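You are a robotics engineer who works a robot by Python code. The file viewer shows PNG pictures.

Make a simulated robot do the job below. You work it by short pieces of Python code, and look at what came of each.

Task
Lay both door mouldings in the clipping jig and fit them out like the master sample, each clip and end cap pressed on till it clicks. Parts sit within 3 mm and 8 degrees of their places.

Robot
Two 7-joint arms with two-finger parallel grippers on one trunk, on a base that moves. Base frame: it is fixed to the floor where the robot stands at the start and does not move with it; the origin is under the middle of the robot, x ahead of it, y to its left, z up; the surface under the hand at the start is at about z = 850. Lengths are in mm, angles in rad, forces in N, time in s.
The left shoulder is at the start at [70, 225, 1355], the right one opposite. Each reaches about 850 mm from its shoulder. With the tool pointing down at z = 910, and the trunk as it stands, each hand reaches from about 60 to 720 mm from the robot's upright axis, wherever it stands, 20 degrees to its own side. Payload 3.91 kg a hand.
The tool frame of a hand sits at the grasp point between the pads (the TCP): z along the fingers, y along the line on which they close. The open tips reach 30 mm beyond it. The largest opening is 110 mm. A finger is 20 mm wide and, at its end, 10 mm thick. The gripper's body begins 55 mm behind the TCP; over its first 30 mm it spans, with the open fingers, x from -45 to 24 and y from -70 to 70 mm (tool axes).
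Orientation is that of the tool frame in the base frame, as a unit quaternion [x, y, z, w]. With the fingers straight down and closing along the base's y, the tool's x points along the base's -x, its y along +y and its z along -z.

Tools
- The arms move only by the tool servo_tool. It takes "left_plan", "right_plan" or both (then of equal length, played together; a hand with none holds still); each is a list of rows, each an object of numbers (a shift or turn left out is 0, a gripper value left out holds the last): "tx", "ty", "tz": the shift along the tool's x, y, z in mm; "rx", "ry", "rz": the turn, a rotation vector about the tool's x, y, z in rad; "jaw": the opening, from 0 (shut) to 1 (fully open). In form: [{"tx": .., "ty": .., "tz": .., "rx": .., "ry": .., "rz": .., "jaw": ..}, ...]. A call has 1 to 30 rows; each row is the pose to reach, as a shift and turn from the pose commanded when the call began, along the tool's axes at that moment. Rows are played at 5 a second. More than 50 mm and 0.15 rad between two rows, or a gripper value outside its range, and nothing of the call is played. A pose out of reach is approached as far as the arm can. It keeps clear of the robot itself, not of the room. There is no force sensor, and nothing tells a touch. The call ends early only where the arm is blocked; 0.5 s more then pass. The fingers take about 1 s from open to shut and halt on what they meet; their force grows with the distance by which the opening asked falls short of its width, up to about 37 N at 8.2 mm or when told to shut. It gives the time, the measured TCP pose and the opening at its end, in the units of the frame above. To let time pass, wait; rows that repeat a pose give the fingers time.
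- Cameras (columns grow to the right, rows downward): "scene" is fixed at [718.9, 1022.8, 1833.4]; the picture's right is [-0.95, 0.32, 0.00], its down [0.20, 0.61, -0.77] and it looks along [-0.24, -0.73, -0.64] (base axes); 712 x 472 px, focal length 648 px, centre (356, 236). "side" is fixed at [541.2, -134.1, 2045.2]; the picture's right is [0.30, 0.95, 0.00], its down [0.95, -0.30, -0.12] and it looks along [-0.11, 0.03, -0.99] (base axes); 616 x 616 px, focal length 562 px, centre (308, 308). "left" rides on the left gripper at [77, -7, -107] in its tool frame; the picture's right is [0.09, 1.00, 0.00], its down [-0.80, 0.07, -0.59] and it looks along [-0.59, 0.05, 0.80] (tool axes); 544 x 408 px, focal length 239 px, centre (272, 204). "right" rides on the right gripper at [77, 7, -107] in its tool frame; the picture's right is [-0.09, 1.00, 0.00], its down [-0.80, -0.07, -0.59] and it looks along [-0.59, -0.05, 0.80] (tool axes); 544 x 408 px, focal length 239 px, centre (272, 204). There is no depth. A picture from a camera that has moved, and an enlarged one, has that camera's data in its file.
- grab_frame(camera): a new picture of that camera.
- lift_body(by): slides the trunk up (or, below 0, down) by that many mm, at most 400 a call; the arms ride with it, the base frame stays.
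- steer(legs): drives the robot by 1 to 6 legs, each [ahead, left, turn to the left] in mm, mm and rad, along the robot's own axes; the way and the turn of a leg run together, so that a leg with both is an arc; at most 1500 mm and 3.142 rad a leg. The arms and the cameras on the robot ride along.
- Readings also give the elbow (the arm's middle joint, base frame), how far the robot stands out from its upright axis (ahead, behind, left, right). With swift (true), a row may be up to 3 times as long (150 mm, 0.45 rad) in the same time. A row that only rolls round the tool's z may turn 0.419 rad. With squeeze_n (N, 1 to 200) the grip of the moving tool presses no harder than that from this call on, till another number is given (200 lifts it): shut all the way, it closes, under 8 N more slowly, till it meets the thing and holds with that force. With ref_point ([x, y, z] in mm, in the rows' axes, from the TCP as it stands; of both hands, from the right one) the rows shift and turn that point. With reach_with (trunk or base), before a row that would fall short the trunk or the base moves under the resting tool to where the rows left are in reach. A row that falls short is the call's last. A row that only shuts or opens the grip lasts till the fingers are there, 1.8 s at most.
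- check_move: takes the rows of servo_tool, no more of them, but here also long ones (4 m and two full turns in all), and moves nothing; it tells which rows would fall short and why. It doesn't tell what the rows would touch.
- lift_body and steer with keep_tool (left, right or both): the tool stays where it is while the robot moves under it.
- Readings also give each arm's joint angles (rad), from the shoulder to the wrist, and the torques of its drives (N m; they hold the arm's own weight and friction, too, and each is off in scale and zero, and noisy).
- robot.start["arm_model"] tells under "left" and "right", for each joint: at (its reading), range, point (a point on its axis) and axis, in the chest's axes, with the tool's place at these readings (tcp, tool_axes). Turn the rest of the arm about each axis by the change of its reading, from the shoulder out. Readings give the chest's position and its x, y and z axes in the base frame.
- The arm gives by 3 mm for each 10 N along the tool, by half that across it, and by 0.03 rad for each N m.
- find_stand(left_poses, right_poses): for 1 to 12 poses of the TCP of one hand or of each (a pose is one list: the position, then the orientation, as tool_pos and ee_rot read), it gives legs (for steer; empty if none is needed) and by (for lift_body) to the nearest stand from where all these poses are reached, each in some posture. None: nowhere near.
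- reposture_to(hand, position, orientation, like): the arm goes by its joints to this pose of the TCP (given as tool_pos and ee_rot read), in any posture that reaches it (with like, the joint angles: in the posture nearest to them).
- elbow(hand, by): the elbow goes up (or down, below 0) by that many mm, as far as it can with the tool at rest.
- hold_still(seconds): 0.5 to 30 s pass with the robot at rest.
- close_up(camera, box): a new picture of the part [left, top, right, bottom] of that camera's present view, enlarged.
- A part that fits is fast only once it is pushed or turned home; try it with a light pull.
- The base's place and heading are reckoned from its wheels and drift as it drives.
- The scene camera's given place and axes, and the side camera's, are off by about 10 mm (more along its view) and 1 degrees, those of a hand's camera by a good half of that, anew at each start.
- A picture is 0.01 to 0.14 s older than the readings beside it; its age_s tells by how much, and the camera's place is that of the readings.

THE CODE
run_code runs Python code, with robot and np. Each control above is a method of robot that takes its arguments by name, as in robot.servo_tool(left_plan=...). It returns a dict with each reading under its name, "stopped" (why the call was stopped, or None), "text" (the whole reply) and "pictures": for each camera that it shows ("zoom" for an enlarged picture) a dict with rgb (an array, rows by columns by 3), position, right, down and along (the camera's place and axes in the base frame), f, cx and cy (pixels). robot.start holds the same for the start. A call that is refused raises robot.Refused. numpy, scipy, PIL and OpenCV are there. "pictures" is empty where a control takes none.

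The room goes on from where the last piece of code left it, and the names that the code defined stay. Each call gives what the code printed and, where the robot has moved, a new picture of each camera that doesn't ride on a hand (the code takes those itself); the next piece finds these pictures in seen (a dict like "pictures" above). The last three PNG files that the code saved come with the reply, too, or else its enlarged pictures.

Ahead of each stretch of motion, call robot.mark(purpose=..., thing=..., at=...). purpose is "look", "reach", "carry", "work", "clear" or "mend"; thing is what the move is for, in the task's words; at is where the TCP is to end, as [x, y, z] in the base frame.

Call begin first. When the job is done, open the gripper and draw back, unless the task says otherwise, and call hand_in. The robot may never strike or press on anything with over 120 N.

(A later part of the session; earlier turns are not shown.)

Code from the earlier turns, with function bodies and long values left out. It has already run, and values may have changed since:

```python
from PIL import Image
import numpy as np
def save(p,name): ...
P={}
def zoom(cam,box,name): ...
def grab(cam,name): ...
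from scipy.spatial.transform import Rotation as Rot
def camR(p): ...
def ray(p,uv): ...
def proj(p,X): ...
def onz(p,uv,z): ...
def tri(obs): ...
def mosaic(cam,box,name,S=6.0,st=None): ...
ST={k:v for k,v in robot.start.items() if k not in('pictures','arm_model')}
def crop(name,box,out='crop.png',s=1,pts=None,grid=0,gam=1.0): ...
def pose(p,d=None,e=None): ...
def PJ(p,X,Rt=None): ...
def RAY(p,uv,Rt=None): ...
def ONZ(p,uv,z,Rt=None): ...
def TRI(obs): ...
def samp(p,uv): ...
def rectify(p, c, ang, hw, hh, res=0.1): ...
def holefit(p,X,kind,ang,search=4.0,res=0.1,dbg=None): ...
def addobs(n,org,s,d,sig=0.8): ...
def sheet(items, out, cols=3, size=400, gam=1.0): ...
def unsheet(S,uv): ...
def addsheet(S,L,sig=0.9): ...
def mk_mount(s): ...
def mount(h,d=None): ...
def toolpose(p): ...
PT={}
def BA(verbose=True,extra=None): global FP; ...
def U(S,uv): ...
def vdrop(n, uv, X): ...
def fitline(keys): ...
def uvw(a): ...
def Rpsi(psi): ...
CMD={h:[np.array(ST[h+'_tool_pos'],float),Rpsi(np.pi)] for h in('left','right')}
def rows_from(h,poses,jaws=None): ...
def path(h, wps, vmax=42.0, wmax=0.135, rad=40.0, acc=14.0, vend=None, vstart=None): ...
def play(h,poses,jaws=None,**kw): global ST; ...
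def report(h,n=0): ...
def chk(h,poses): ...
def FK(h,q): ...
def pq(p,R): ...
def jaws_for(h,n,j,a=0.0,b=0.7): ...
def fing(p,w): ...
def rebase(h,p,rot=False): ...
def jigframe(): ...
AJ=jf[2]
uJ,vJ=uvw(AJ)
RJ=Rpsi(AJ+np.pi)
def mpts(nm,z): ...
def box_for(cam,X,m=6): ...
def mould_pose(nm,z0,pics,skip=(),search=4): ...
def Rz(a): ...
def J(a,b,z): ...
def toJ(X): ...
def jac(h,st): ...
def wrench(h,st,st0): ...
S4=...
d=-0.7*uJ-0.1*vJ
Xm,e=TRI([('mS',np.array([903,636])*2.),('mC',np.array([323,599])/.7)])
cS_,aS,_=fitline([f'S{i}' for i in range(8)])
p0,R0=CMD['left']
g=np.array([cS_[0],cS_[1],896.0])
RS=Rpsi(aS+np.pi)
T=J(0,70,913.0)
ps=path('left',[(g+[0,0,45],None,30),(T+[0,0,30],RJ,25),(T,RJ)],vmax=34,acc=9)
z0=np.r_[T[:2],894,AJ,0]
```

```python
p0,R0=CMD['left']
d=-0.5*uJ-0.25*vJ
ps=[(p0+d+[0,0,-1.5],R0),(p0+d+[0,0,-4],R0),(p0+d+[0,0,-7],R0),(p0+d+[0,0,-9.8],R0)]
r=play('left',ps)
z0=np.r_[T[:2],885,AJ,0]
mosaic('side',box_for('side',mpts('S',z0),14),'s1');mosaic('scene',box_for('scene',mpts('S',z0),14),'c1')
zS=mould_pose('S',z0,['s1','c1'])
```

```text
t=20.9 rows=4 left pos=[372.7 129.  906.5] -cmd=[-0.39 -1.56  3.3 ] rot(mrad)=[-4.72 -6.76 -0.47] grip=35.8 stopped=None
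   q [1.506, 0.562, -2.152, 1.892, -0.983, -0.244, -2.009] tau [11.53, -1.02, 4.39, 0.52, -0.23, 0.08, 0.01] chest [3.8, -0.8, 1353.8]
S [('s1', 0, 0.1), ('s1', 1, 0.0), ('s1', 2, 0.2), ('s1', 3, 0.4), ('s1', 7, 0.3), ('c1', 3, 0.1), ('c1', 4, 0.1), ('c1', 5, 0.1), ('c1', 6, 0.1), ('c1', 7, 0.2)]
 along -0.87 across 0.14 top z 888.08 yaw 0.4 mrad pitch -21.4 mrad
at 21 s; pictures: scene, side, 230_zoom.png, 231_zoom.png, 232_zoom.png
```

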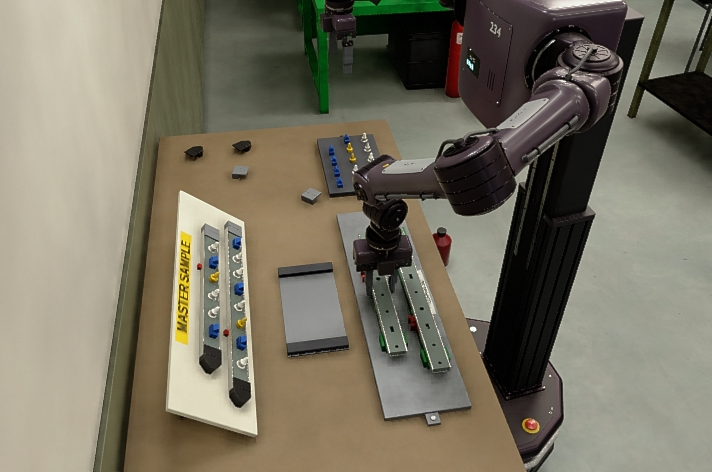

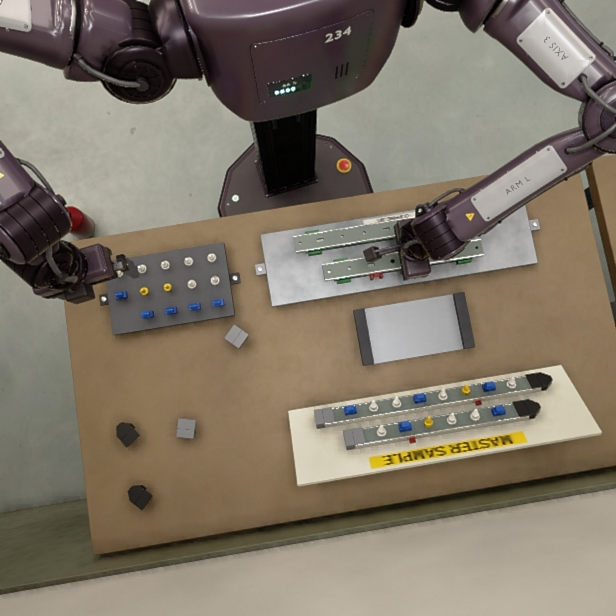

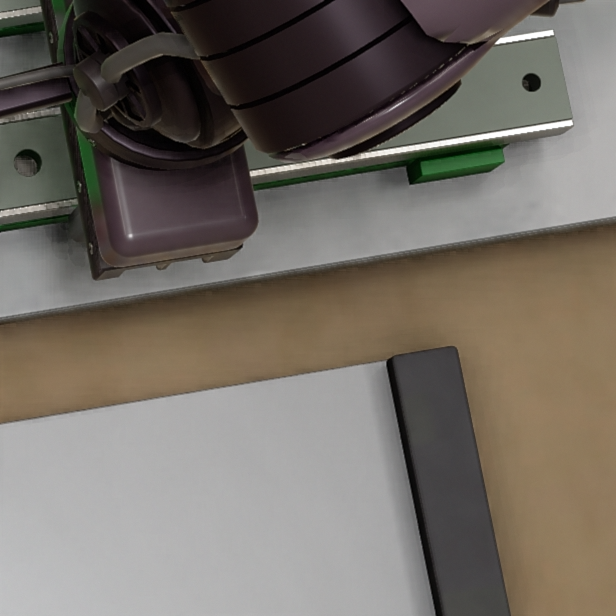

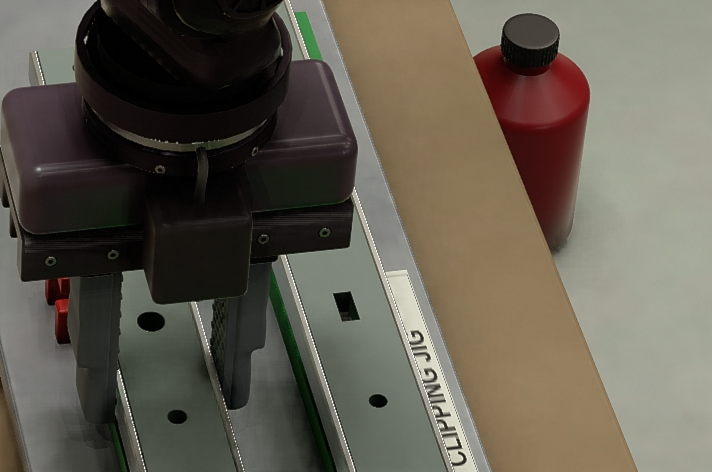

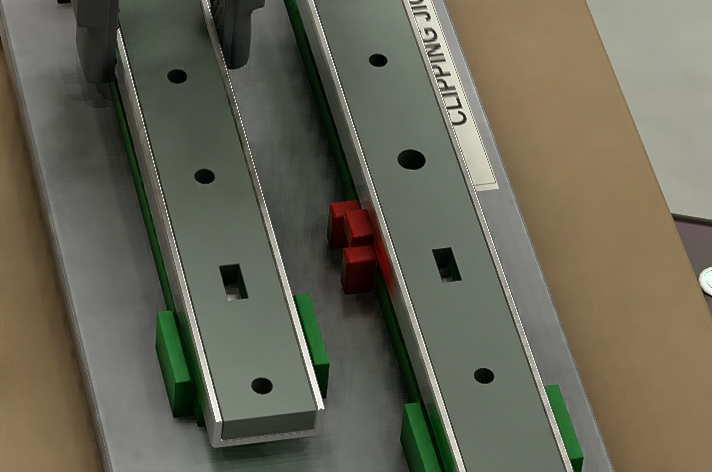

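```python
robot.mark(purpose='mend',thing='short door moulding',at=[float(T[0]),float(T[1]),904.0])
p0,R0=CMD['left']
d=0.9*uJ
ps=[(p0+0.3*d+[0,0,2.5],R0),(p0+0.7*d+[0,0,2.8],R0),(p0+d+[0,0,2.3],R0),(p0+d+[0,0,1.0],R0),(p0+d+[0,0,0],R0)]
r=play('left',ps)
mosaic('side',box_for('side',mpts('S',z0),14),'s1');mosaic('scene',box_for('scene',mpts('S',z0),14),'c1')
zS=mould_pose('S',z0,['s1','c1'])
S=sheet([('s1',PJ(P['s1'],J(-60,93,879)),60),('c1',PJ(P['c1'],J(-60,93,879)),70)],'a.png',2,400,0.8)
```

```text
t=22.0 rows=5 left pos=[372.9 129.5 906.5] -cmd=[-0.31 -1.95  3.3 ] rot(mrad)=[-6.04 -5.25 -1.98] grip=35.8 stopped=None
   q [1.506, 0.564, -2.152, 1.888, -0.984, -0.237, -2.012] tau [12.61, 1.3, 4.21, -0.06, -0.43, -0.43, -0.06] chest [2.8, -2.5, 1353.6]
S [('s1', 0, 0.1), ('s1', 1, 0.0), ('s1', 2, 0.1), ('s1', 3, 0.3), ('s1', 7, 0.3), ('c1', 3, 0.1), ('c1', 4, 0.1), ('c1', 5, 0.0), ('c1', 6, 0.1), ('c1', 7, 0.2)]
 along -0.30 across 0.14 top z 888.13 yaw -0.5 mrad pitch -22.0 mrad
at 22 s; pictures: scene, side, a.png
```

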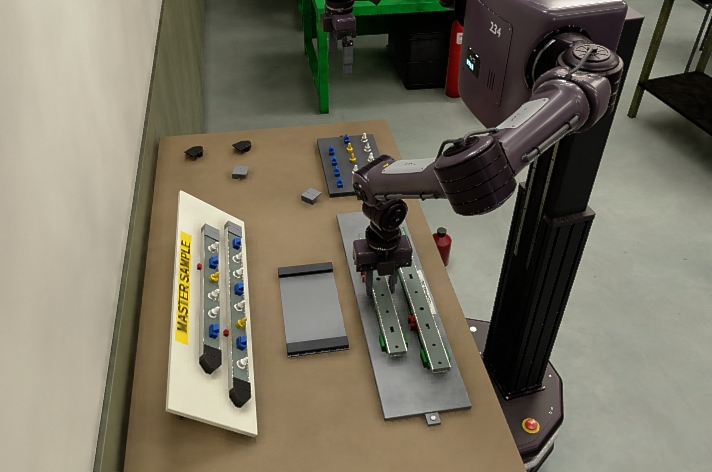

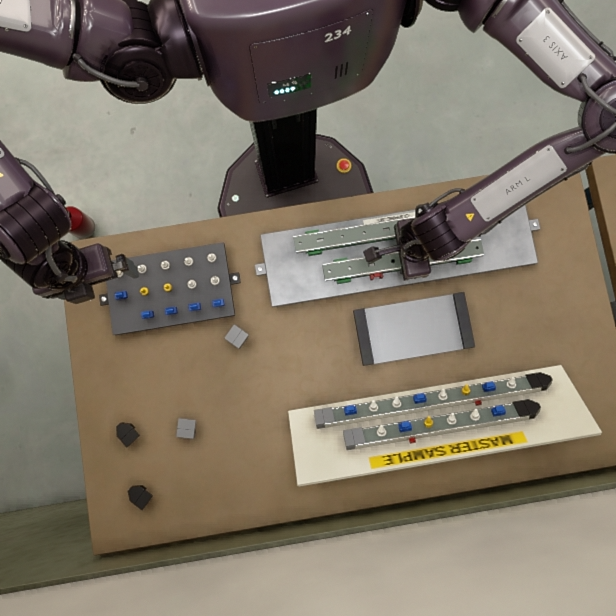

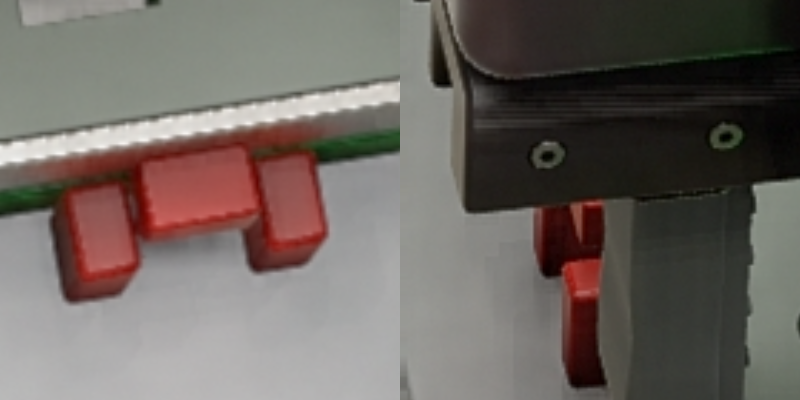

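```python
p0,R0=CMD['left']
d=0.8*uJ
ps=[(p0+0.3*d+[0,0,3.3],R0),(p0+d+[0,0,3.8],R0),(p0+d+[0,0,2.5],R0),(p0+d+[0,0,1.0],R0),(p0+d+[0,0,0],R0)]
r=play('left',ps)
mosaic('side',box_for('side',mpts('S',z0),14),'s1');mosaic('scene',box_for('scene',mpts('S',z0),14),'c1')
zS=mould_pose('S',z0,['s1','c1'])
S=sheet([('s1',PJ(P['s1'],J(-60,93,879)),60),('c1',PJ(P['c1'],J(-60,93,879)),70)],'a.png',2,400,0.8)
```

```text
t=23.3 rows=5 left pos=[372.6 132.2 905.2] -cmd=[-0.73 -0.04  2.  ] rot(mrad)=[ 9.97  0.72 -3.29] grip=35.8 stopped=None
   q [1.503, 0.552, -2.154, 1.881, -0.997, -0.237, -2.007] tau [13.63, 0.7, 5.49, -0.01, -0.51, -0.33, 0.02] chest [3.4, -1.7, 1353.2]
S [('s1', 0, 0.2), ('s1', 1, 0.1), ('s1', 2, 0.3), ('s1', 3, 0.4), ('s1', 7, 0.4), ('c1', 3, 0.2), ('c1', 4, 0.1), ('c1', 5, 0.2), ('c1', 6, 0.1), ('c1', 7, 0.1)]
 along 0.77 across -0.03 top z 885.93 yaw -1.9 mrad pitch -8.7 mrad
at 23 s; pictures: scene, side, a.png
```

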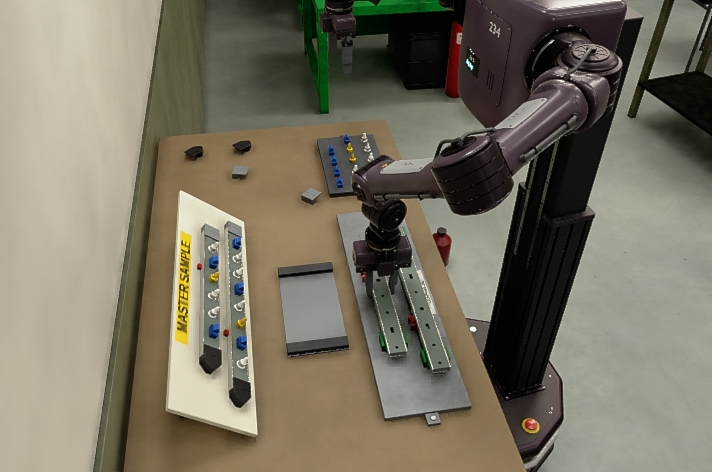

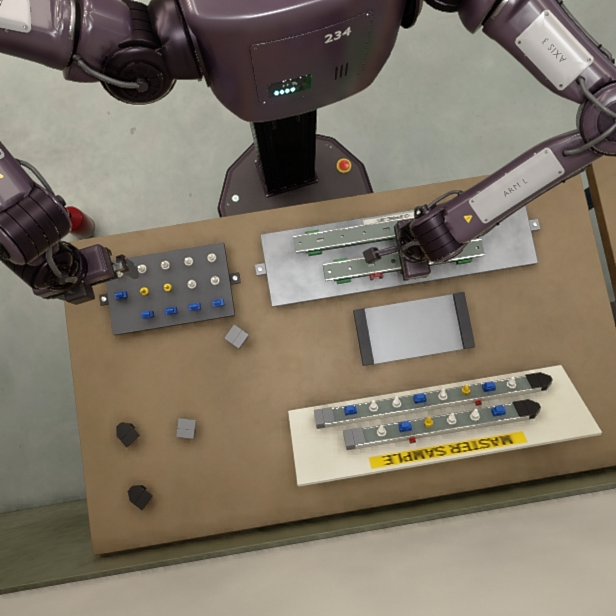

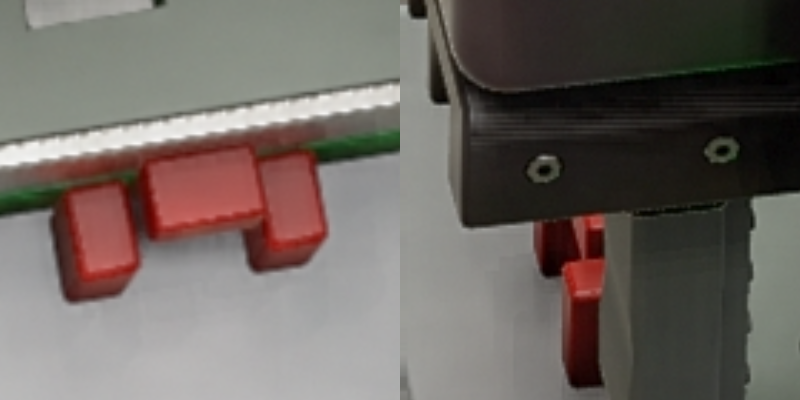

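```python
p0,R0=CMD['left']
park=np.array([270,480,1130.])
robot.mark(purpose='clear',thing='short door moulding',at=[float(v) for v in park])
r=play('left',[(p0+[0,0,1.2],R0),(p0+[0,0,1.2],R0)],[50,54])
ps=path('left',[(p0+[0,0,90],None,60),(park,R0)],vmax=45,acc=12)
chk('left',ps)
r=play('left',ps)
zz=np.r_[J(0,35,885),AJ,0]
Xb=np.vstack([mpts('L',np.r_[J(0,0,885),AJ,0]),mpts('S',np.r_[J(0,70,885),AJ,0])])
mosaic('side',box_for('side',Xb,16),'s3');mosaic('scene',box_for('scene',Xb,16),'c3')
zL=mould_pose('L',np.r_[J(0,0,885),AJ,0],['s3','c3']);zS=mould_pose('S',np.r_[J(0,70,885),AJ,0],['s3','c3'])
crop('s3',[0,0,4000,4000],'a.png',1);p=grab('left','t')
```

```text
t=24.2 rows=2 left pos=[372.8 132.3 904.3] -cmd=[-0.53  0.06 -0.1 ] rot(mrad)=[ 3.22  5.44 -0.47] grip=53.6 stopped=None
   q [1.503, 0.557, -2.154, 1.878, -0.991, -0.232, -2.014] tau [13.64, 0.63, 6.21, 1.02, 0.11, 0.01, -0.05] chest [4.4, -0.2, 1353.1]
left hand would fall short: row 9, 10, 11, 12, 13, 14 (row 9: joint 5 at its end (1 is at the shoulder); short by 25.0 mm and 0.0 rad; another posture of the arm reaches the last pose; with reach_with the robot looks for a place from which the rows are in reach)
t=27.8 rows=14 left pos=[ 313.6  333.1 1071.7] -cmd=[  43.6 -146.9  -58.3] rot(mrad)=[ 0.39  5.64 -0.47] grip=53.6 stopped=None
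   q [2.368, 1.511, -2.473, 2.332, -1.466, -0.042, -2.485] tau [6.77, -9.74, 6.23, -0.02, -0.09, 0.04, 0.01] chest [2.6, -0.1, 1357.4]
L [('s3', 0, 0.4), ('s3', 1, 0.1), ('s3', 2, 0.3), ('s3', 4, 0.2), ('s3', 5, 0.2), ('s3', 6, 0.3), ('s3', 7, 0.2), ('s3', 8, 0.3), ('s3', 9, 0.5), ('c3', 0, 0.1), ('c3', 1, 0.2), ('c3', 2, 0.1), ('c3', 3, 0.1), ('c3', 4, 0.2), ('c3', 5, 0.2), ('c3', 6, 0.2), ('c3', 7, 0.3), ('c3', 8, 0.3), ('c3', 9, 0.3)]
 along -0.51 across -0.45 top z 884.78 yaw 0.2 mrad pitch -0.8 mrad
S [('s3', 0, 0.3), ('s3', 1, 0.3), ('s3', 2, 0.1), ('s3', 3, 0.1), ('s3', 4, 0.2), ('s3', 5, 0.4), ('s3', 6, 0.2), ('s3', 7, 0.2), ('c3', 0, 0.0), ('c3', 1, 0.1), ('c3', 2, 0.1), ('c3', 3, 0.1), ('c3', 4, 0.1), ('c3', 5, 0.1), ('c3', 6, 0.2), ('c3', 7, 0.2)]
 along 0.63 across 0.04 top z 884.73 yaw -2.2 mrad pitch -0.9 mrad
t (408, 544, 3) {'position': array([ 309.5,  254.4, 1178.9]), 'right': array([-1.  ,  0.05,  0.  ]), 'down': array([0.05, 0.8 , 0.6 ]), 'along': array([ 0.03,  0.6 , -0.8 ]), 'f': 238.9, 'cx': 272.0, 'cy': 204.0, 'age_s': 0.016}
at 28 s; pictures: scene, side, a.png, t.png
```

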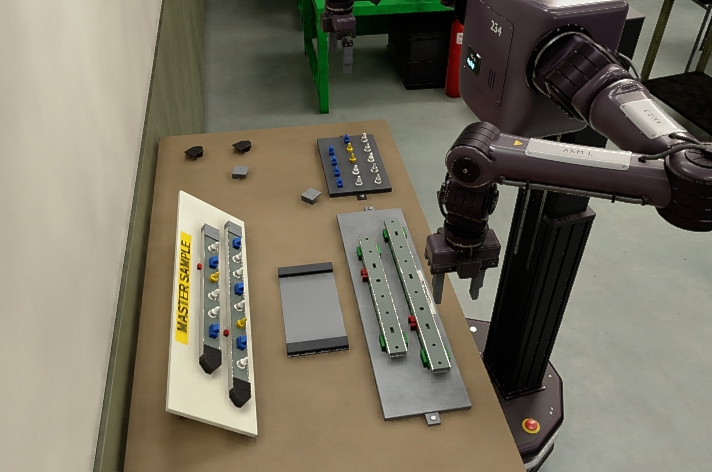

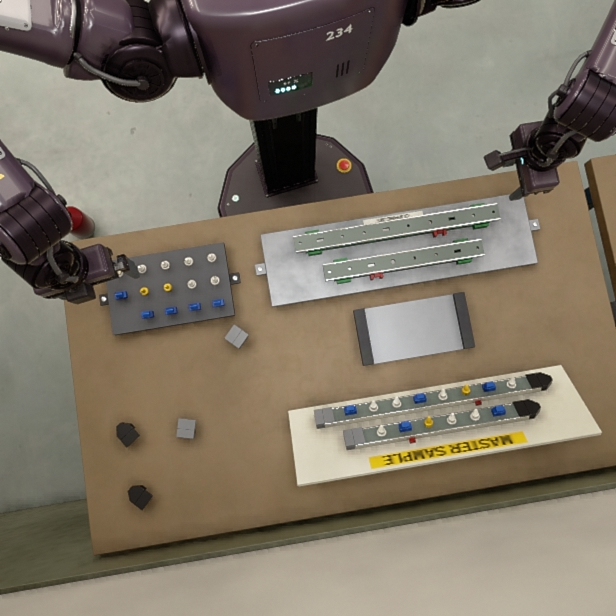

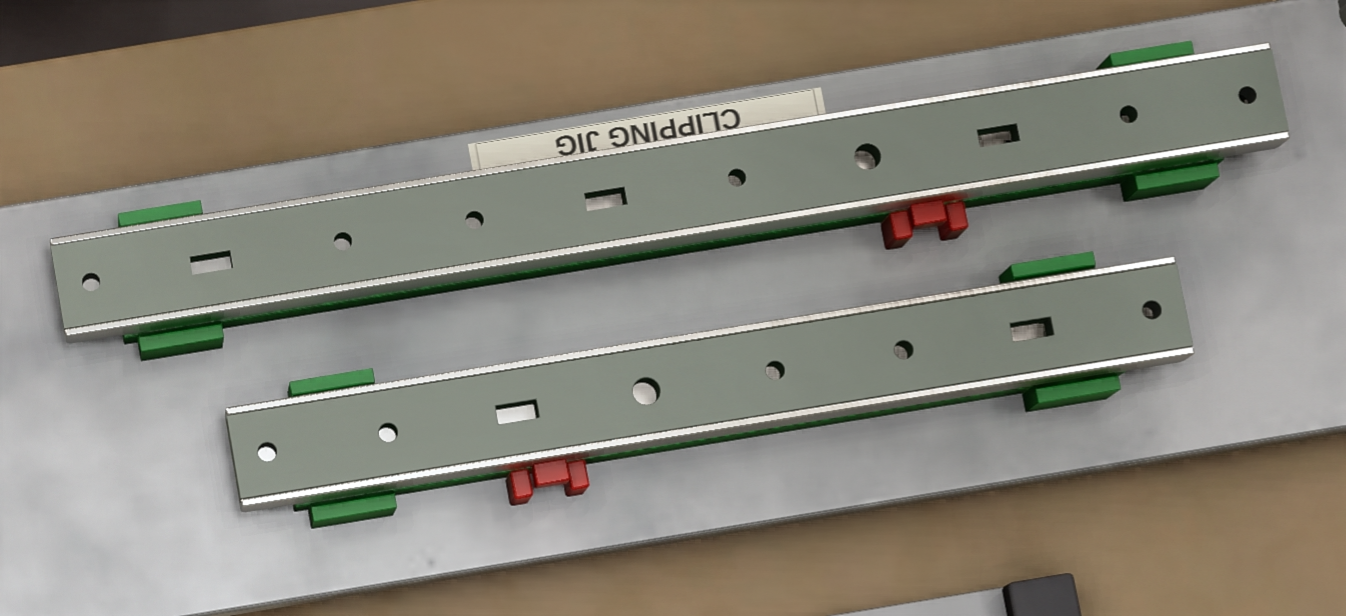

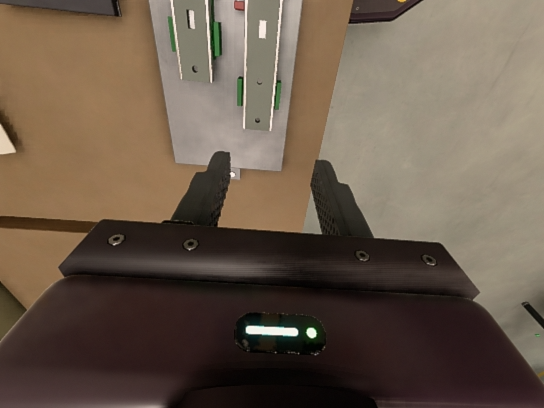

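```python
print(ST['text'])
CMD['left']=[np.array(ST['left_tool_pos']),CMD['left'][1]]
RR=Rpsi(AJ+np.pi)
def rel(st,p,R):
    bx,by,th,dz=st;M=Rz(-th);return M@(np.array(p,float)-[bx,by,dz]),M@R
def capdir(c):
    # direction from the block toward the lip
    X=[PT[f'{c}{i}'] for i in range(4)];d=(X[0]+X[1]-X[2]-X[3])/2;return np.mean(X,0),np.arctan2(d[1],d[0])
for c in('GA','GB','BA','BB'): m,a=capdir(c);print(c,m,np.degrees(a))
def tryst(st,seq):
    r=robot.check_move(right_plan=rows_from('right',[rel(st,p,R) for p,R in seq]));return r['text'][:230]
seqA=[((243,-256,893),RR),(J(165,0,918),RR),((266,-462,893),RR),(J(-165,0,918),RR),((343,-270,893),RR),(J(115,70,918),RR)]
for st in [(0,150,0,0),(0,200,0,0),(0,150,0.3,0),(50,100,0.35,0),(50,50,0.5,0),(0,100,0.5,0),(0,150,0,-100),(50,0,0.5,-100)]:
    print(st,tryst(st,seqA))
Image.fromarray(np.zeros((8,8,3),np.uint8)).save('a.png')
```

```text
t: 27.8
left_tool_pos: [313.6, 333.1, 1071.7]
left_ee_rot: [-0.656, 0.755, 0.002, -0.002]
left_grip_width: 53.6
left_joint angles: [2.368, 1.511, -2.473, 2.332, -1.466, -0.042, -2.485]
left_joint torques: [6.77, -9.74, 6.23, -0.02, -0.09, 0.04, 0.01]
left_elbow: [102.6, 524.2, 1363.9]
left hand out of reach, approached as far as the arm can: row 9 (row 9: joint 3, 5 at its end (1 is at the shoulder); short by 23.0 mm and 0.0 rad)
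right_tool_pos: [295.6, -417.3, 1154.3]
right_ee_rot: [0.0, 1.0, 0.0, -0.001]
right_grip_width: 110.1
right_joint angles: [0.318, 2.267, -0.499, 2.316, -1.035, 0.41, 2.142]
right_joint torques: [3.57, 9.9, 4.29, -2.48, 0.12, -0.13, 0.06]
right_elbow: [28.3, -461.2, 1538.8]
left joints allow a turn about the tool's z of: [0.524, -5.411]
trunk travel left (down, up): [-850.0, 90.0]
robot x, y, heading: [2.2, 1.1, 0.001]
stands out: [373.0, 265.0, 594.0, 538.0]
chest position: [2.6, -0.1, 1357.4]
chest axes: [[1.0, 0.0, -0.0022], [0.0, 1.0, 0.0001], [0.0022, -0.0001, 1.0]]
GA [ 421.44 -252.55  864.27] -142.23795984518748
GB [ 572.77 -406.38  864.31] 156.90978329075833
BA [ 544.6  -527.77  864.33] 26.159666162883866
BB [ 674.15 -536.6   864.34] 37.55568730817332
(0, 150, 0, 0) every row is in reach
(0, 200, 0, 0) every row is in reach
(0, 150, 0.3, 0) every row is in reach
(50, 100, 0.35, 0) every row is in reach
(50, 50, 0.5, 0) every row is in reach
(0, 100, 0.5, 0) every row is in reach
(0, 150, 0, -100) every row is in reach
(50, 0, 0.5, -100) right hand would fall short: row 1, 2, 3, 4, 5, 6 (row 1: joint 4, 5 at its end (1 is at the shoulder); short by 230.0 mm and 0.681 rad; another posture of the arm reaches the last pose; with reach_with the robot looks for a place
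at 28 s; pictures: scene, side, a.png
```

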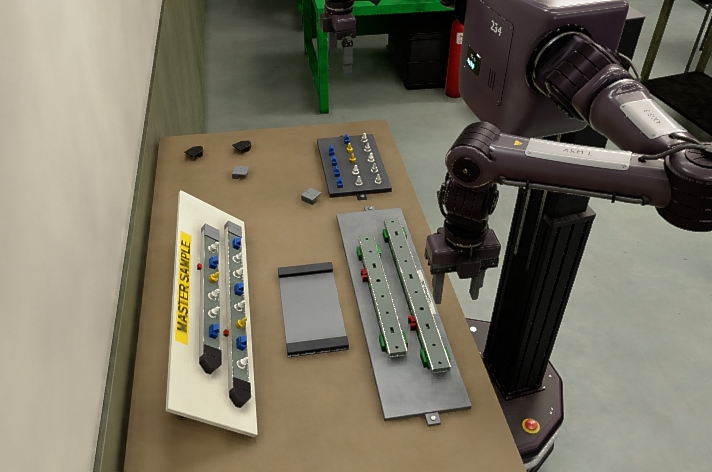

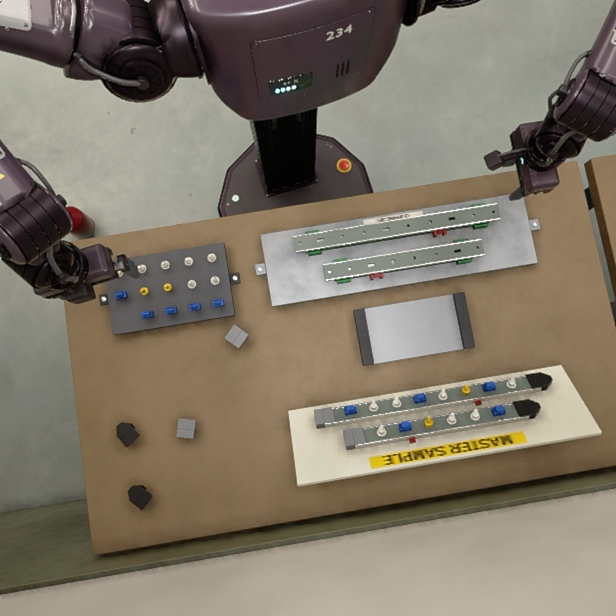

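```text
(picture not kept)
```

```python
def Rd(deg): return Rpsi(np.radians(deg))
def capseq(pick,psi,tgt):
    pick=np.array(pick,float);mid=(pick+tgt)/2;mid[2]=960
    return [(np.r_[mid],Rd((262+psi)/2)),(pick+[0,0,50],Rd(psi)),(pick,Rd(psi)),(pick+[0,0,50],Rd(psi)),(mid,Rd((262+psi)/2)),(tgt+[0,0,40],RR),(tgt,RR)]
pre=[((243,-256,893),RR),(J(-165,0,918),RR)]
sGA=capseq((430,-246,883),397.8,J(-230,0,905));sGB=capseq((582,-410,883),336.9,J(-180,70,905))
sBA=capseq((537,-531,883),386.2,J(230,0,905));sBB=capseq((667,-542,883),397.6,J(180,70,905))
for st in [(0,170,0,0),(40,120,0.2,0),(50,100,0.35,0),(30,100,0.2,0),(60,130,0.1,0)]:
    print(st);print('  clips',tryst(st,seqA));print('  grey',tryst(st,pre+sGA+sGB));print('  ends',tryst(st,pre+[(J(230,0,905),RR),(J(180,70,905),RR)]))
for st in [(75,-100,0.85,0),(100,-30,0.6,0),(130,0,0.45,0),(110,-60,0.6,0),(150,-20,0.35,0)]:
    print(st,np.array(st[:2])+(Rz(st[2])@[70,-225,0])[:2]);print('  black',tryst(st,[(np.array([430,-250,950.]),RR)]+sBA+sBB[:-1]))
```

```text
(0, 170, 0, 0)
  clips every row is in reach
  grey right hand would fall short: row 4, 5, 6, 7, 11, 12, 13 (row 4: joint 5, 7 at its end (1 is at the shoulder); short by 28.0 mm and 1.309 rad; another posture of the arm reaches the last pose; with reach_with the robot looks for a 
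  ends right hand would fall short: row 3, 4 (row 3: the arm would meet the robot's body; short by 35.0 mm and 0.0 rad; another posture of the arm reaches the last pose; with reach_with the robot looks for a place from which the rows are
(40, 120, 0.2, 0)
  clips every row is in reach
  grey right hand would fall short: row 4, 5, 6, 7 (row 4: joint 7 at its end (1 is at the shoulder); short by 37.0 mm and 1.623 rad; another posture of the arm reaches the last pose; with reach_with the robot looks for a place from whic
  ends right hand would fall short: row 3 (row 3: the arm would meet the robot's body; short by 23.0 mm and 0.0 rad; another posture of the arm reaches the last pose; with reach_with the robot looks for a place from which the rows are in
(50, 100, 0.35, 0)
  clips every row is in reach
  grey right hand would fall short: row 4, 5, 6, 7, 8 (row 4: joint 5, 7 at its end (1 is at the shoulder); short by 31.0 mm and 1.396 rad; another posture of the arm reaches the last pose; with reach_with the robot looks for a place fro
  ends every row is in reach
(30, 100, 0.2, 0)
  clips every row is in reach
  grey right hand would fall short: row 4, 5, 6, 7 (row 4: joint 5, 7 at its end (1 is at the shoulder); short by 33.0 mm and 1.501 rad; another posture of the arm reaches the last pose; with reach_with the robot looks for a place from w
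  ends right hand would fall short: row 3, 4 (row 3: the arm would meet the robot's body; short by 43.0 mm and 0.0 rad; another posture of the arm reaches the last pose; with reach_with the robot looks for a place from which the rows are
(60, 130, 0.1, 0)
  clips every row is in reach
  grey right hand would fall short: row 4, 5, 6, 7 (row 4: joint 7 at its end (1 is at the shoulder); short by 36.0 mm and 1.588 rad; another posture of the arm reaches the last pose; with reach_with the robot looks for a place from whic
  ends right hand would fall short: row 3, 4 (row 3: the arm would meet the robot's body; short by 49.0 mm and 0.0 rad; the last pose is in reach with the trunk moved by -150.0 mm; with reach_with the robot looks for a place from which t
(75, -100, 0.85, 0) [ 290.24 -195.91]
  black right hand would fall short: row 7, 8 (row 7: the arm would meet the robot's body; short by 11.0 mm and 0.035 rad; another posture of the arm reaches the last pose; with reach_with the robot looks for a place from which the rows a
(100, -30, 0.6, 0) [ 284.82 -176.18]
  black right hand would fall short: row 7, 8, 10, 11, 12, 13 (row 7: the arm would meet the robot's body; short by 34.0 mm and 0.087 rad; another posture of the arm reaches the last pose; with reach_with the robot looks for a place from 
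(130, 0, 0.45, 0) [ 290.9  -172.15]
  black right hand would fall short: row 3, 4, 5, 6, 7, 8, 9, 10, 11, 12, 13 (row 3: joint 5, 7 at its end (1 is at the shoulder); short by 104.0 mm and 1.187 rad; another posture of the arm reaches the last pose; with reach_with the robo
(110, -60, 0.6, 0) [ 294.82 -206.18]
  black right hand would fall short: row 7, 8, 9, 10, 11, 12, 13 (row 7: the arm would meet the robot's body; short by 69.0 mm and 0.157 rad; another posture of the arm reaches the last pose; with reach_with the robot looks for a place fr
(150, -20, 0.35, 0) [ 292.91 -207.36]
  black right hand would fall short: row 3, 4, 5, 6, 7, 8, 9, 10, 11, 12, 13, 14 (row 3: joint 5, 7 at its end (1 is at the shoulder); short by 118.0 mm and 1.344 rad; no clear posture reaches the last pose from here; it does with the bas
at 28 s; pictures: scene, side
```

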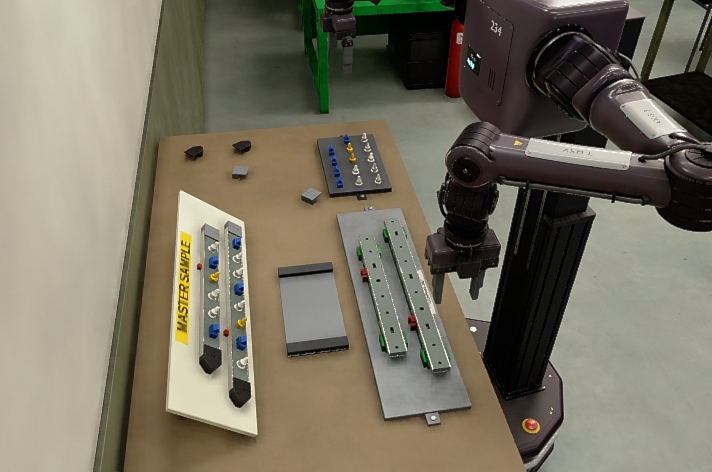

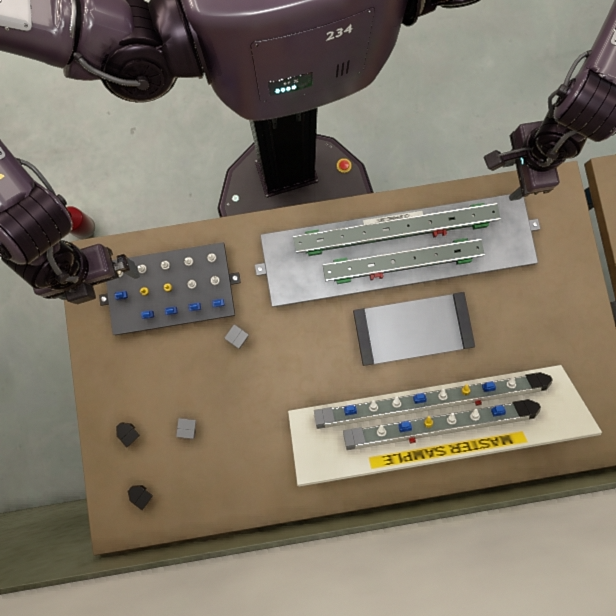

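```python
def rows_from(h,poses,jaws=None):
    p0,R0=CMD[h];rows=[];prev=np.zeros(3)
    for i,(p,R) in enumerate(poses):
        t=R0.T@(p-p0);r=Rot.from_matrix(R0.T@R).as_rotvec();a=np.linalg.norm(r)
        if a>1e-6:
            r2=r*(1-2*np.pi/a)
            if np.linalg.norm(r2-prev)<np.linalg.norm(r-prev): r=r2
        prev=r
        d=dict(tx=float(t[0]),ty=float(t[1]),tz=float(t[2]),rx=float(r[0]),ry=float(r[1]),rz=float(r[2]))
        if jaws is not None and jaws[i] is not None: d['jaw']=float(np.clip(jaws[i]/110.,0,1))
        rows.append(d)
    return rows
RL=CMD['left'][1]
for tgt,a in [((330,600,1072),0.3),((280,640,1072),0.5),((250,680,1100),0.6),((380,560,1100),0.3),((200,700,1100),0.7)]:
    print(tgt,robot.check_move(left_plan=rows_from('left',[(np.array([370,450,1072.]),Rz(a/2)@RL),(np.array(tgt,float),Rz(a)@RL)]))['text'][:150])
def tryst(st,seq,lp=(280,640,1072)):
    L=[(np.array([370,450,1072.]),Rz(.25)@RL)]+[(np.array(lp,float),Rz(.5)@RL)]*(len(seq)-1)
    r=robot.check_move(right_plan=rows_from('right',[rel(st,p,R) for p,R in seq]),left_plan=rows_from('left',L));return r['text'][:200]
for st in [(0,170,0,0),(40,120,0.2,0),(50,100,0.35,0),(60,130,0.1,0)]:
    print(st);print('  clips',tryst(st,seqA));print('  grey',tryst(st,pre+sGA+sGB));print('  ends',tryst(st,pre+[(J(230,0,905),RR),(J(180,70,905),RR)]))
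for st in [(75,-100,0.85,0),(100,-30,0.6,0),(130,0,0.45,0),(110,-60,0.6,0),(150,-20,0.35,0)]:
    print(st,np.array(st[:2])+(Rz(st[2])@[70,-225,0])[:2]);print('  black',tryst(st,[(np.array([430,-250,950.]),RR)]+sBA+sBB[:-1]))
```

```text
(330, 600, 1072) left hand would fall short: row 1, 2 (row 1: joint 3, 5 at its end (1 is at the shoulder); short by 120.0 mm and 0.14 rad; another posture of the arm 
(280, 640, 1072) left hand would fall short: row 1, 2 (row 1: joint 3, 5 at its end (1 is at the shoulder); short by 120.0 mm and 0.244 rad; another posture of the arm
(250, 680, 1100) left hand would fall short: row 1, 2 (row 1: joint 3, 5 at its end (1 is at the shoulder); short by 120.0 mm and 0.262 rad; another posture of the arm
(380, 560, 1100) left hand would fall short: row 1, 2 (row 1: joint 3, 5 at its end (1 is at the shoulder); short by 120.0 mm and 0.14 rad; another posture of the arm 
(200, 700, 1100) left hand would fall short: row 1, 2 (row 1: joint 3, 5 at its end (1 is at the shoulder); short by 120.0 mm and 0.314 rad; another posture of the arm
(0, 170, 0, 0)
  clips left hand would fall short: row 1, 2, 3, 4, 5, 6 (row 1: joint 3, 5 at its end (1 is at the shoulder); short by 123.0 mm and 0.244 rad; another posture of the arm reaches the last pose; with reach_wit
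  grey left hand would fall short: row 1, 2, 3, 4, 5, 6, 7, 8, 9, 10, 11, 12, 13, 14, 15, 16 (row 1: joint 3, 5 at its end (1 is at the shoulder); short by 123.0 mm and 0.244 rad; another posture of the arm 
  ends left hand would fall short: row 1, 2, 3, 4 (row 1: joint 3, 5 at its end (1 is at the shoulder); short by 123.0 mm and 0.244 rad; another posture of the arm reaches the last pose; with reach_with the 
(40, 120, 0.2, 0)
  clips left hand would fall short: row 1, 2, 3, 4, 5, 6 (row 1: joint 3, 5 at its end (1 is at the shoulder); short by 123.0 mm and 0.244 rad; another posture of the arm reaches the last pose; with reach_wit
  grey left hand would fall short: row 1, 2, 3, 4, 5, 6, 7, 8, 9, 10, 11, 12, 13, 14, 15, 16 (row 1: joint 3, 5 at its end (1 is at the shoulder); short by 123.0 mm and 0.244 rad; another posture of the arm 
  ends left hand would fall short: row 1, 2, 3, 4 (row 1: joint 3, 5 at its end (1 is at the shoulder); short by 123.0 mm and 0.244 rad; another posture of the arm reaches the last pose; with reach_with the 
(50, 100, 0.35, 0)
  clips left hand would fall short: row 1, 2, 3, 4, 5, 6 (row 1: joint 3, 5 at its end (1 is at the shoulder); short by 122.0 mm and 0.244 rad; another posture of the arm reaches the last pose; with reach_wit
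  grey left hand would fall short: row 1, 2, 3, 4, 5, 6, 7, 8, 9, 10, 11, 12, 13, 14, 15, 16 (row 1: joint 3, 5 at its end (1 is at the shoulder); short by 122.0 mm and 0.244 rad; another posture of the arm 
  ends left hand would fall short: row 1, 2, 3, 4 (row 1: joint 3, 5 at its end (1 is at the shoulder); short by 122.0 mm and 0.244 rad; another posture of the arm reaches the last pose; with reach_with the 
(60, 130, 0.1, 0)
  clips left hand would fall short: row 1, 2, 3, 4, 5, 6 (row 1: joint 3, 5 at its end (1 is at the shoulder); short by 123.0 mm and 0.244 rad; another posture of the arm reaches the last pose; with reach_wit
  grey left hand would fall short: row 1, 2, 3, 4, 5, 6, 7, 8, 9, 10, 11, 12, 13, 14, 15, 16 (row 1: joint 3, 5 at its end (1 is at the shoulder); short by 123.0 mm and 0.244 rad; another posture of the arm 
  ends left hand would fall short: row 1, 2, 3, 4 (row 1: joint 3, 5 at its end (1 is at the shoulder); short by 123.0 mm and 0.244 rad; another posture of the arm reaches the last pose; with reach_with the 
(75, -100, 0.85, 0) [ 290.24 -195.91]
  black left hand would fall short: row 1, 2, 3, 4, 5, 6, 7, 8, 9, 10, 11, 12, 13, 14 (row 1: joint 3, 5 at its end (1 is at the shoulder); short by 120.0 mm and 0.227 rad; another posture of the arm reaches 
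(100, -30, 0.6, 0) [ 284.82 -176.18]
  black left hand would fall short: row 1, 2, 3, 4, 5, 6, 7, 8, 9, 10, 11, 12, 13, 14 (row 1: joint 3, 5 at its end (1 is at the shoulder); short by 120.0 mm and 0.227 rad; another posture of the arm reaches 
(130, 0, 0.45, 0) [ 290.9  -172.15]
  black left hand would fall short: row 1, 2, 3, 4, 5, 6, 7, 8, 9, 10, 11, 12, 13, 14 (row 1: joint 3, 5 at its end (1 is at the shoulder); short by 121.0 mm and 0.227 rad; another posture of the arm reaches 
(110, -60, 0.6, 0) [ 294.82 -206.18]
  black left hand would fall short: row 1, 2, 3, 4, 5, 6, 7, 8, 9, 10, 11, 12, 13, 14 (row 1: joint 3, 5 at its end (1 is at the shoulder); short by 120.0 mm and 0.227 rad; another posture of the arm reaches 
(150, -20, 0.35, 0) [ 292.91 -207.36]
  black left hand would fall short: row 1, 2, 3, 4, 5, 6, 7, 8, 9, 10, 11, 12, 13, 14 (row 1: joint 3, 5 at its end (1 is at the shoulder); short by 122.0 mm and 0.244 rad; another posture of the arm reaches
at 28 s; pictures: scene, side
```

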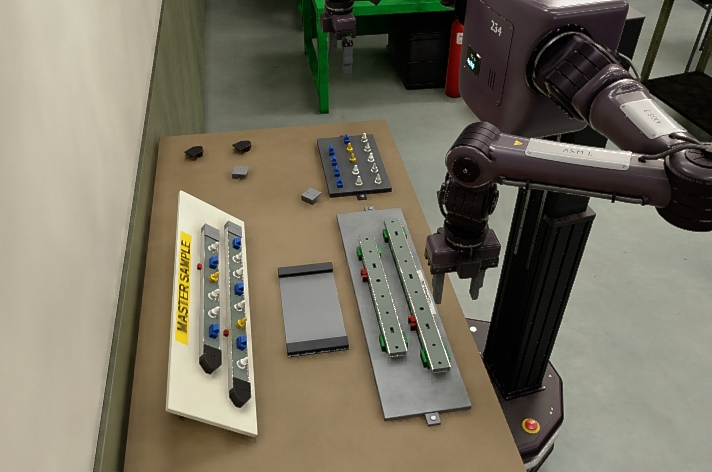

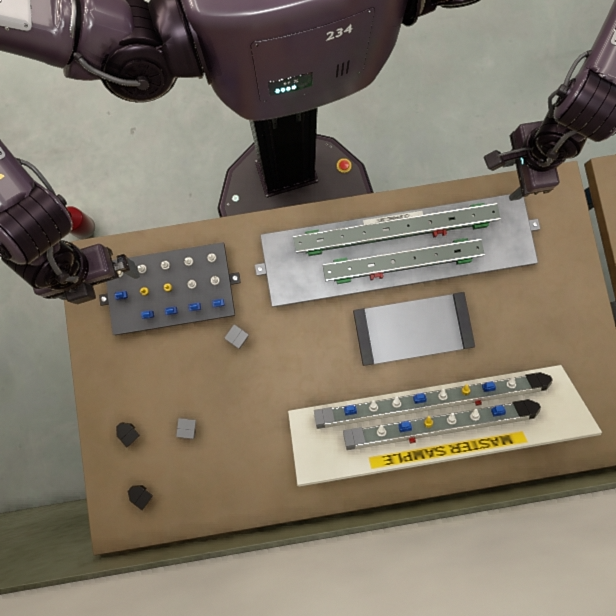

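```python
def world_fk(h,q,st=None):
    st=st or ST;t,R,pts,axs=FK(h,q);C=np.array(st['chest axes']).T;c=np.array(st['chest position'])
    return c+C@t,C@R,c+pts@C.T
q0=np.array(ST['left_joint angles']);t0,R0_,_=world_fk('left',q0);print(t0,ST['left_tool_pos'])
def lpath(qt,n):
    out=[]
    for s in np.linspace(0,1,n+1)[1:]:
        s=3*s*s-2*s**3
        t,R,_=world_fk('left',q0+(np.array(qt)-q0)*s);out.append((t-t0+CMD['left'][0],R@R0_.T@CMD['left'][1]))
    return out
for qt in [[2.368,1.511,-2.40,1.6,-1.3,-0.04,-2.485],[2.0,1.6,-2.2,1.7,-1.3,-0.04,-2.3],[1.6,1.6,-1.9,1.7,-1.2,0,-2.2],[1.6,1.8,-1.9,1.8,-1.2,0.2,-2.2],[1.57,1.9,-1.7,1.9,-1.0,0.2,-2.0]]:
    t,R,pts=world_fk('left',qt);print(qt,'tcp',t,'z axis',R[:,2],'elbow',pts[3],'wrist',pts[5])
    print('   ',robot.check_move(left_plan=rows_from('left',lpath(qt,10)))['text'][:160])
```

```text
[ 309.85  334.19 1071.82] [313.6, 333.1, 1071.7]
[2.368, 1.511, -2.4, 1.6, -1.3, -0.04, -2.485] tcp [ 450.11  540.05 1103.12] z axis [ 0.24  0.06 -0.97] elbow [ 101.08  526.61 1368.71] wrist [ 404.52  528.38 1287.2 ]
    every row is in reach
[2.0, 1.6, -2.2, 1.7, -1.3, -0.04, -2.3] tcp [ 379.56  513.11 1028.4 ] z axis [ 0.07 -0.01 -1.  ] elbow [  80.24  528.25 1348.9 ] wrist [ 365.49  514.5  1217.88]
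    every row is in reach
[1.6, 1.6, -1.9, 1.7, -1.2, 0, -2.2] tcp [ 370.41  506.51 1002.21] z axis [ 0.07 -0.05 -1.  ] elbow [  78.96  528.33 1350.33] wrist [ 357.17  515.61 1191.54]
    every row is in reach
[1.6, 1.8, -1.9, 1.8, -1.2, 0.2, -2.2] tcp [ 313.3   483.52 1008.67] z axis [ 0.08 -0.27 -0.96] elbow [  19.1   524.36 1348.55] wrist [ 298.03  535.15 1190.88]
    every row is in reach
[1.57, 1.9, -1.7, 1.9, -1.0, 0.2, -2.0] tcp [ 386.6   489.64 1084.78] z axis [ 0.43 -0.24 -0.87] elbow [  -9.6   518.21 1353.93] wrist [ 305.8   534.55 1250.77]
    every row is in reach
at 28 s; pictures: scene, side
```

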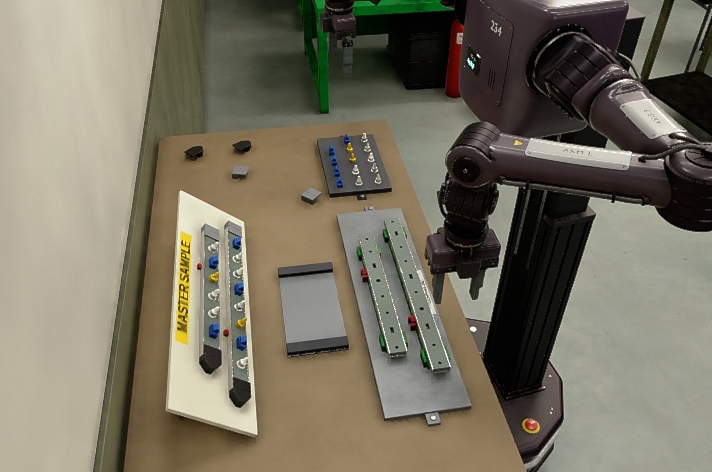

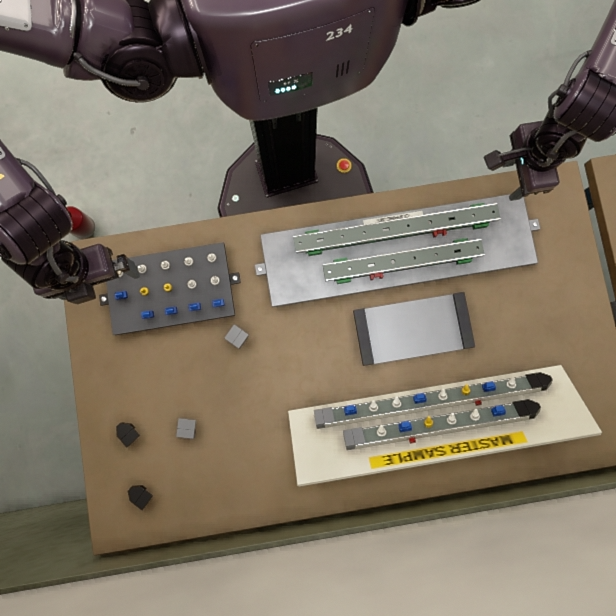

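```python
QP=[2.2,1.75,-2.3,1.55,-1.3,-0.15,-2.4]
t,R,pts=world_fk('left',QP);print('tcp',t,'z axis',R[:,2],'elbow',pts[3],'wrist',pts[5])
def tryst(st,seq):
    L=lpath(QP,6);Rr=[(CMD['right'][0],CMD['right'][1])]*6+[rel(st,p,R) for p,R in seq];L=L+[L[-1]]*(len(Rr)-6)
    r=robot.check_move(right_plan=rows_from('right',Rr),left_plan=rows_from('left',L));return r['text'][:190]
for st in [(0,170,0,0),(40,120,0.2,0),(50,100,0.35,0),(60,130,0.1,0),(100,100,0,0)]:
    print(st);print('  clips',tryst(st,seqA));print('  grey',tryst(st,pre+sGA+sGB));print('  ends',tryst(st,pre+[(J(230,0,905),RR),(J(180,70,905),RR)]))
for st in [(75,-100,0.85,0),(100,-30,0.6,0),(130,0,0.45,0),(110,-60,0.6,0),(150,-20,0.35,0),(80,-30,0.6,0)]:
    print(st,np.array(st[:2])+(Rz(st[2])@[70,-225,0])[:2]);print('  black',tryst(st,[(np.array([430,-250,950.]),RR)]+sBA+sBB[:-1]))
    print('  clips',tryst(st,[(np.array([430,-250,950.]),RR)]+seqA))
```

```text
tcp [ 363.24  596.94 1028.81] z axis [ 0.15  0.07 -0.99] elbow [  45.09  525.7  1322.89] wrist [ 334.95  583.33 1216.2 ]
(0, 170, 0, 0)
  clips every row is in reach
  grey right hand would fall short: row 17, 18, 19 (row 17: joint 3 at its end (1 is at the shoulder); short by 24.0 mm and 0.07 rad; another posture of the arm reaches the last pose; with reach_wi
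  ends right hand would fall short: row 9, 10 (row 9: the arm would meet the robot's body; short by 36.0 mm and 0.0 rad; another posture of the arm reaches the last pose; with reach_with the robot 
(40, 120, 0.2, 0)
  clips every row is in reach
  grey every row is in reach
  ends right hand would fall short: row 9 (row 9: the arm would meet the robot's body; short by 22.0 mm and 0.0 rad; another posture of the arm reaches the last pose; with reach_with the robot look
(50, 100, 0.35, 0)
  clips every row is in reach
  grey right hand would fall short: row 14 (row 14: joint 3, 4 at its end (1 is at the shoulder); short by 43.0 mm and 0.436 rad; another posture of the arm reaches the last pose; with reach_with t
  ends every row is in reach
(60, 130, 0.1, 0)
  clips every row is in reach
  grey every row is in reach
  ends right hand would fall short: row 9, 10 (row 9: the arm would meet the robot's body; short by 50.0 mm and 0.0 rad; the last pose is in reach with the trunk moved by -150.0 mm; with reach_with
(100, 100, 0, 0)
  clips right hand would fall short: row 8, 9 (row 8: the arm would meet the robot's body; short by 57.0 mm and 0.0 rad; the last pose is in reach with the trunk moved by -100.0 mm; with reach_with 
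  grey every row is in reach
  ends right hand would fall short: row 9, 10 (row 9: the arm would meet the robot's body; short by 123.0 mm and 0.0 rad; no clear posture reaches the last pose from here; it does with the base 0.0
(75, -100, 0.85, 0) [ 290.24 -195.91]
  black right hand would fall short: row 13, 14 (row 13: the arm can't take that pose from this posture; short by 11.0 mm and 0.035 rad; another posture of the arm reaches the last pose; with reach_
  clips right hand would fall short: row 9, 10 (row 9: the arm would meet the robot's body; short by 219.0 mm and 0.0 rad; another posture of the arm reaches the last pose; with reach_with the robot
(100, -30, 0.6, 0) [ 284.82 -176.18]
  black right hand would fall short: row 13, 14 (row 13: the arm would meet the robot's body; short by 35.0 mm and 0.087 rad; another posture of the arm reaches the last pose; with reach_with the ro
  clips right hand would fall short: row 9, 10 (row 9: the arm would meet the robot's body; short by 225.0 mm and 0.0 rad; another posture of the arm reaches the last pose; with reach_with the robot
(130, 0, 0.45, 0) [ 290.9  -172.15]
  black right hand would fall short: row 13, 14, 15 (row 13: the arm would meet the robot's body; short by 75.0 mm and 0.175 rad; another posture of the arm reaches the last pose; with reach_with th
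  clips right hand would fall short: row 9, 10 (row 9: the arm would meet the robot's body; short by 259.0 mm and 0.0 rad; another posture of the arm reaches the last pose; with reach_with the robot
(110, -60, 0.6, 0) [ 294.82 -206.18]
  black right hand would fall short: row 13, 14, 15 (row 13: the arm would meet the robot's body; short by 69.0 mm and 0.157 rad; another posture of the arm reaches the last pose; with reach_with th
  clips right hand would fall short: row 9, 10, 11, 12, 13 (row 9: the arm would meet the robot's body; short by 245.0 mm and 0.0 rad; another posture of the arm reaches the last pose; with reach_wi
(150, -20, 0.35, 0) [ 292.91 -207.36]
  black right hand would fall short: row 13, 14, 15, 20 (row 13: the arm would meet the robot's body; short by 138.0 mm and 0.314 rad; no clear posture reaches the last pose from here; it does with 
  clips right hand would fall short: row 9, 10, 11, 12, 13 (row 9: the arm would meet the robot's body; short by 304.0 mm and 0.0 rad; another posture of the arm reaches the last pose; with reach_wi
(80, -30, 0.6, 0) [ 264.82 -176.18]
  black right hand would fall short: row 13, 14 (row 13: the arm would meet the robot's body; short by 32.0 mm and 0.07 rad; another posture of the arm reaches the last pose; with reach_with the rob
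  clips right hand would fall short: row 9, 10 (row 9: the arm would meet the robot's body; short by 258.0 mm and 0.0 rad; another posture of the arm reaches the last pose; with reach_with the robot
at 28 s; pictures: scene, side
```

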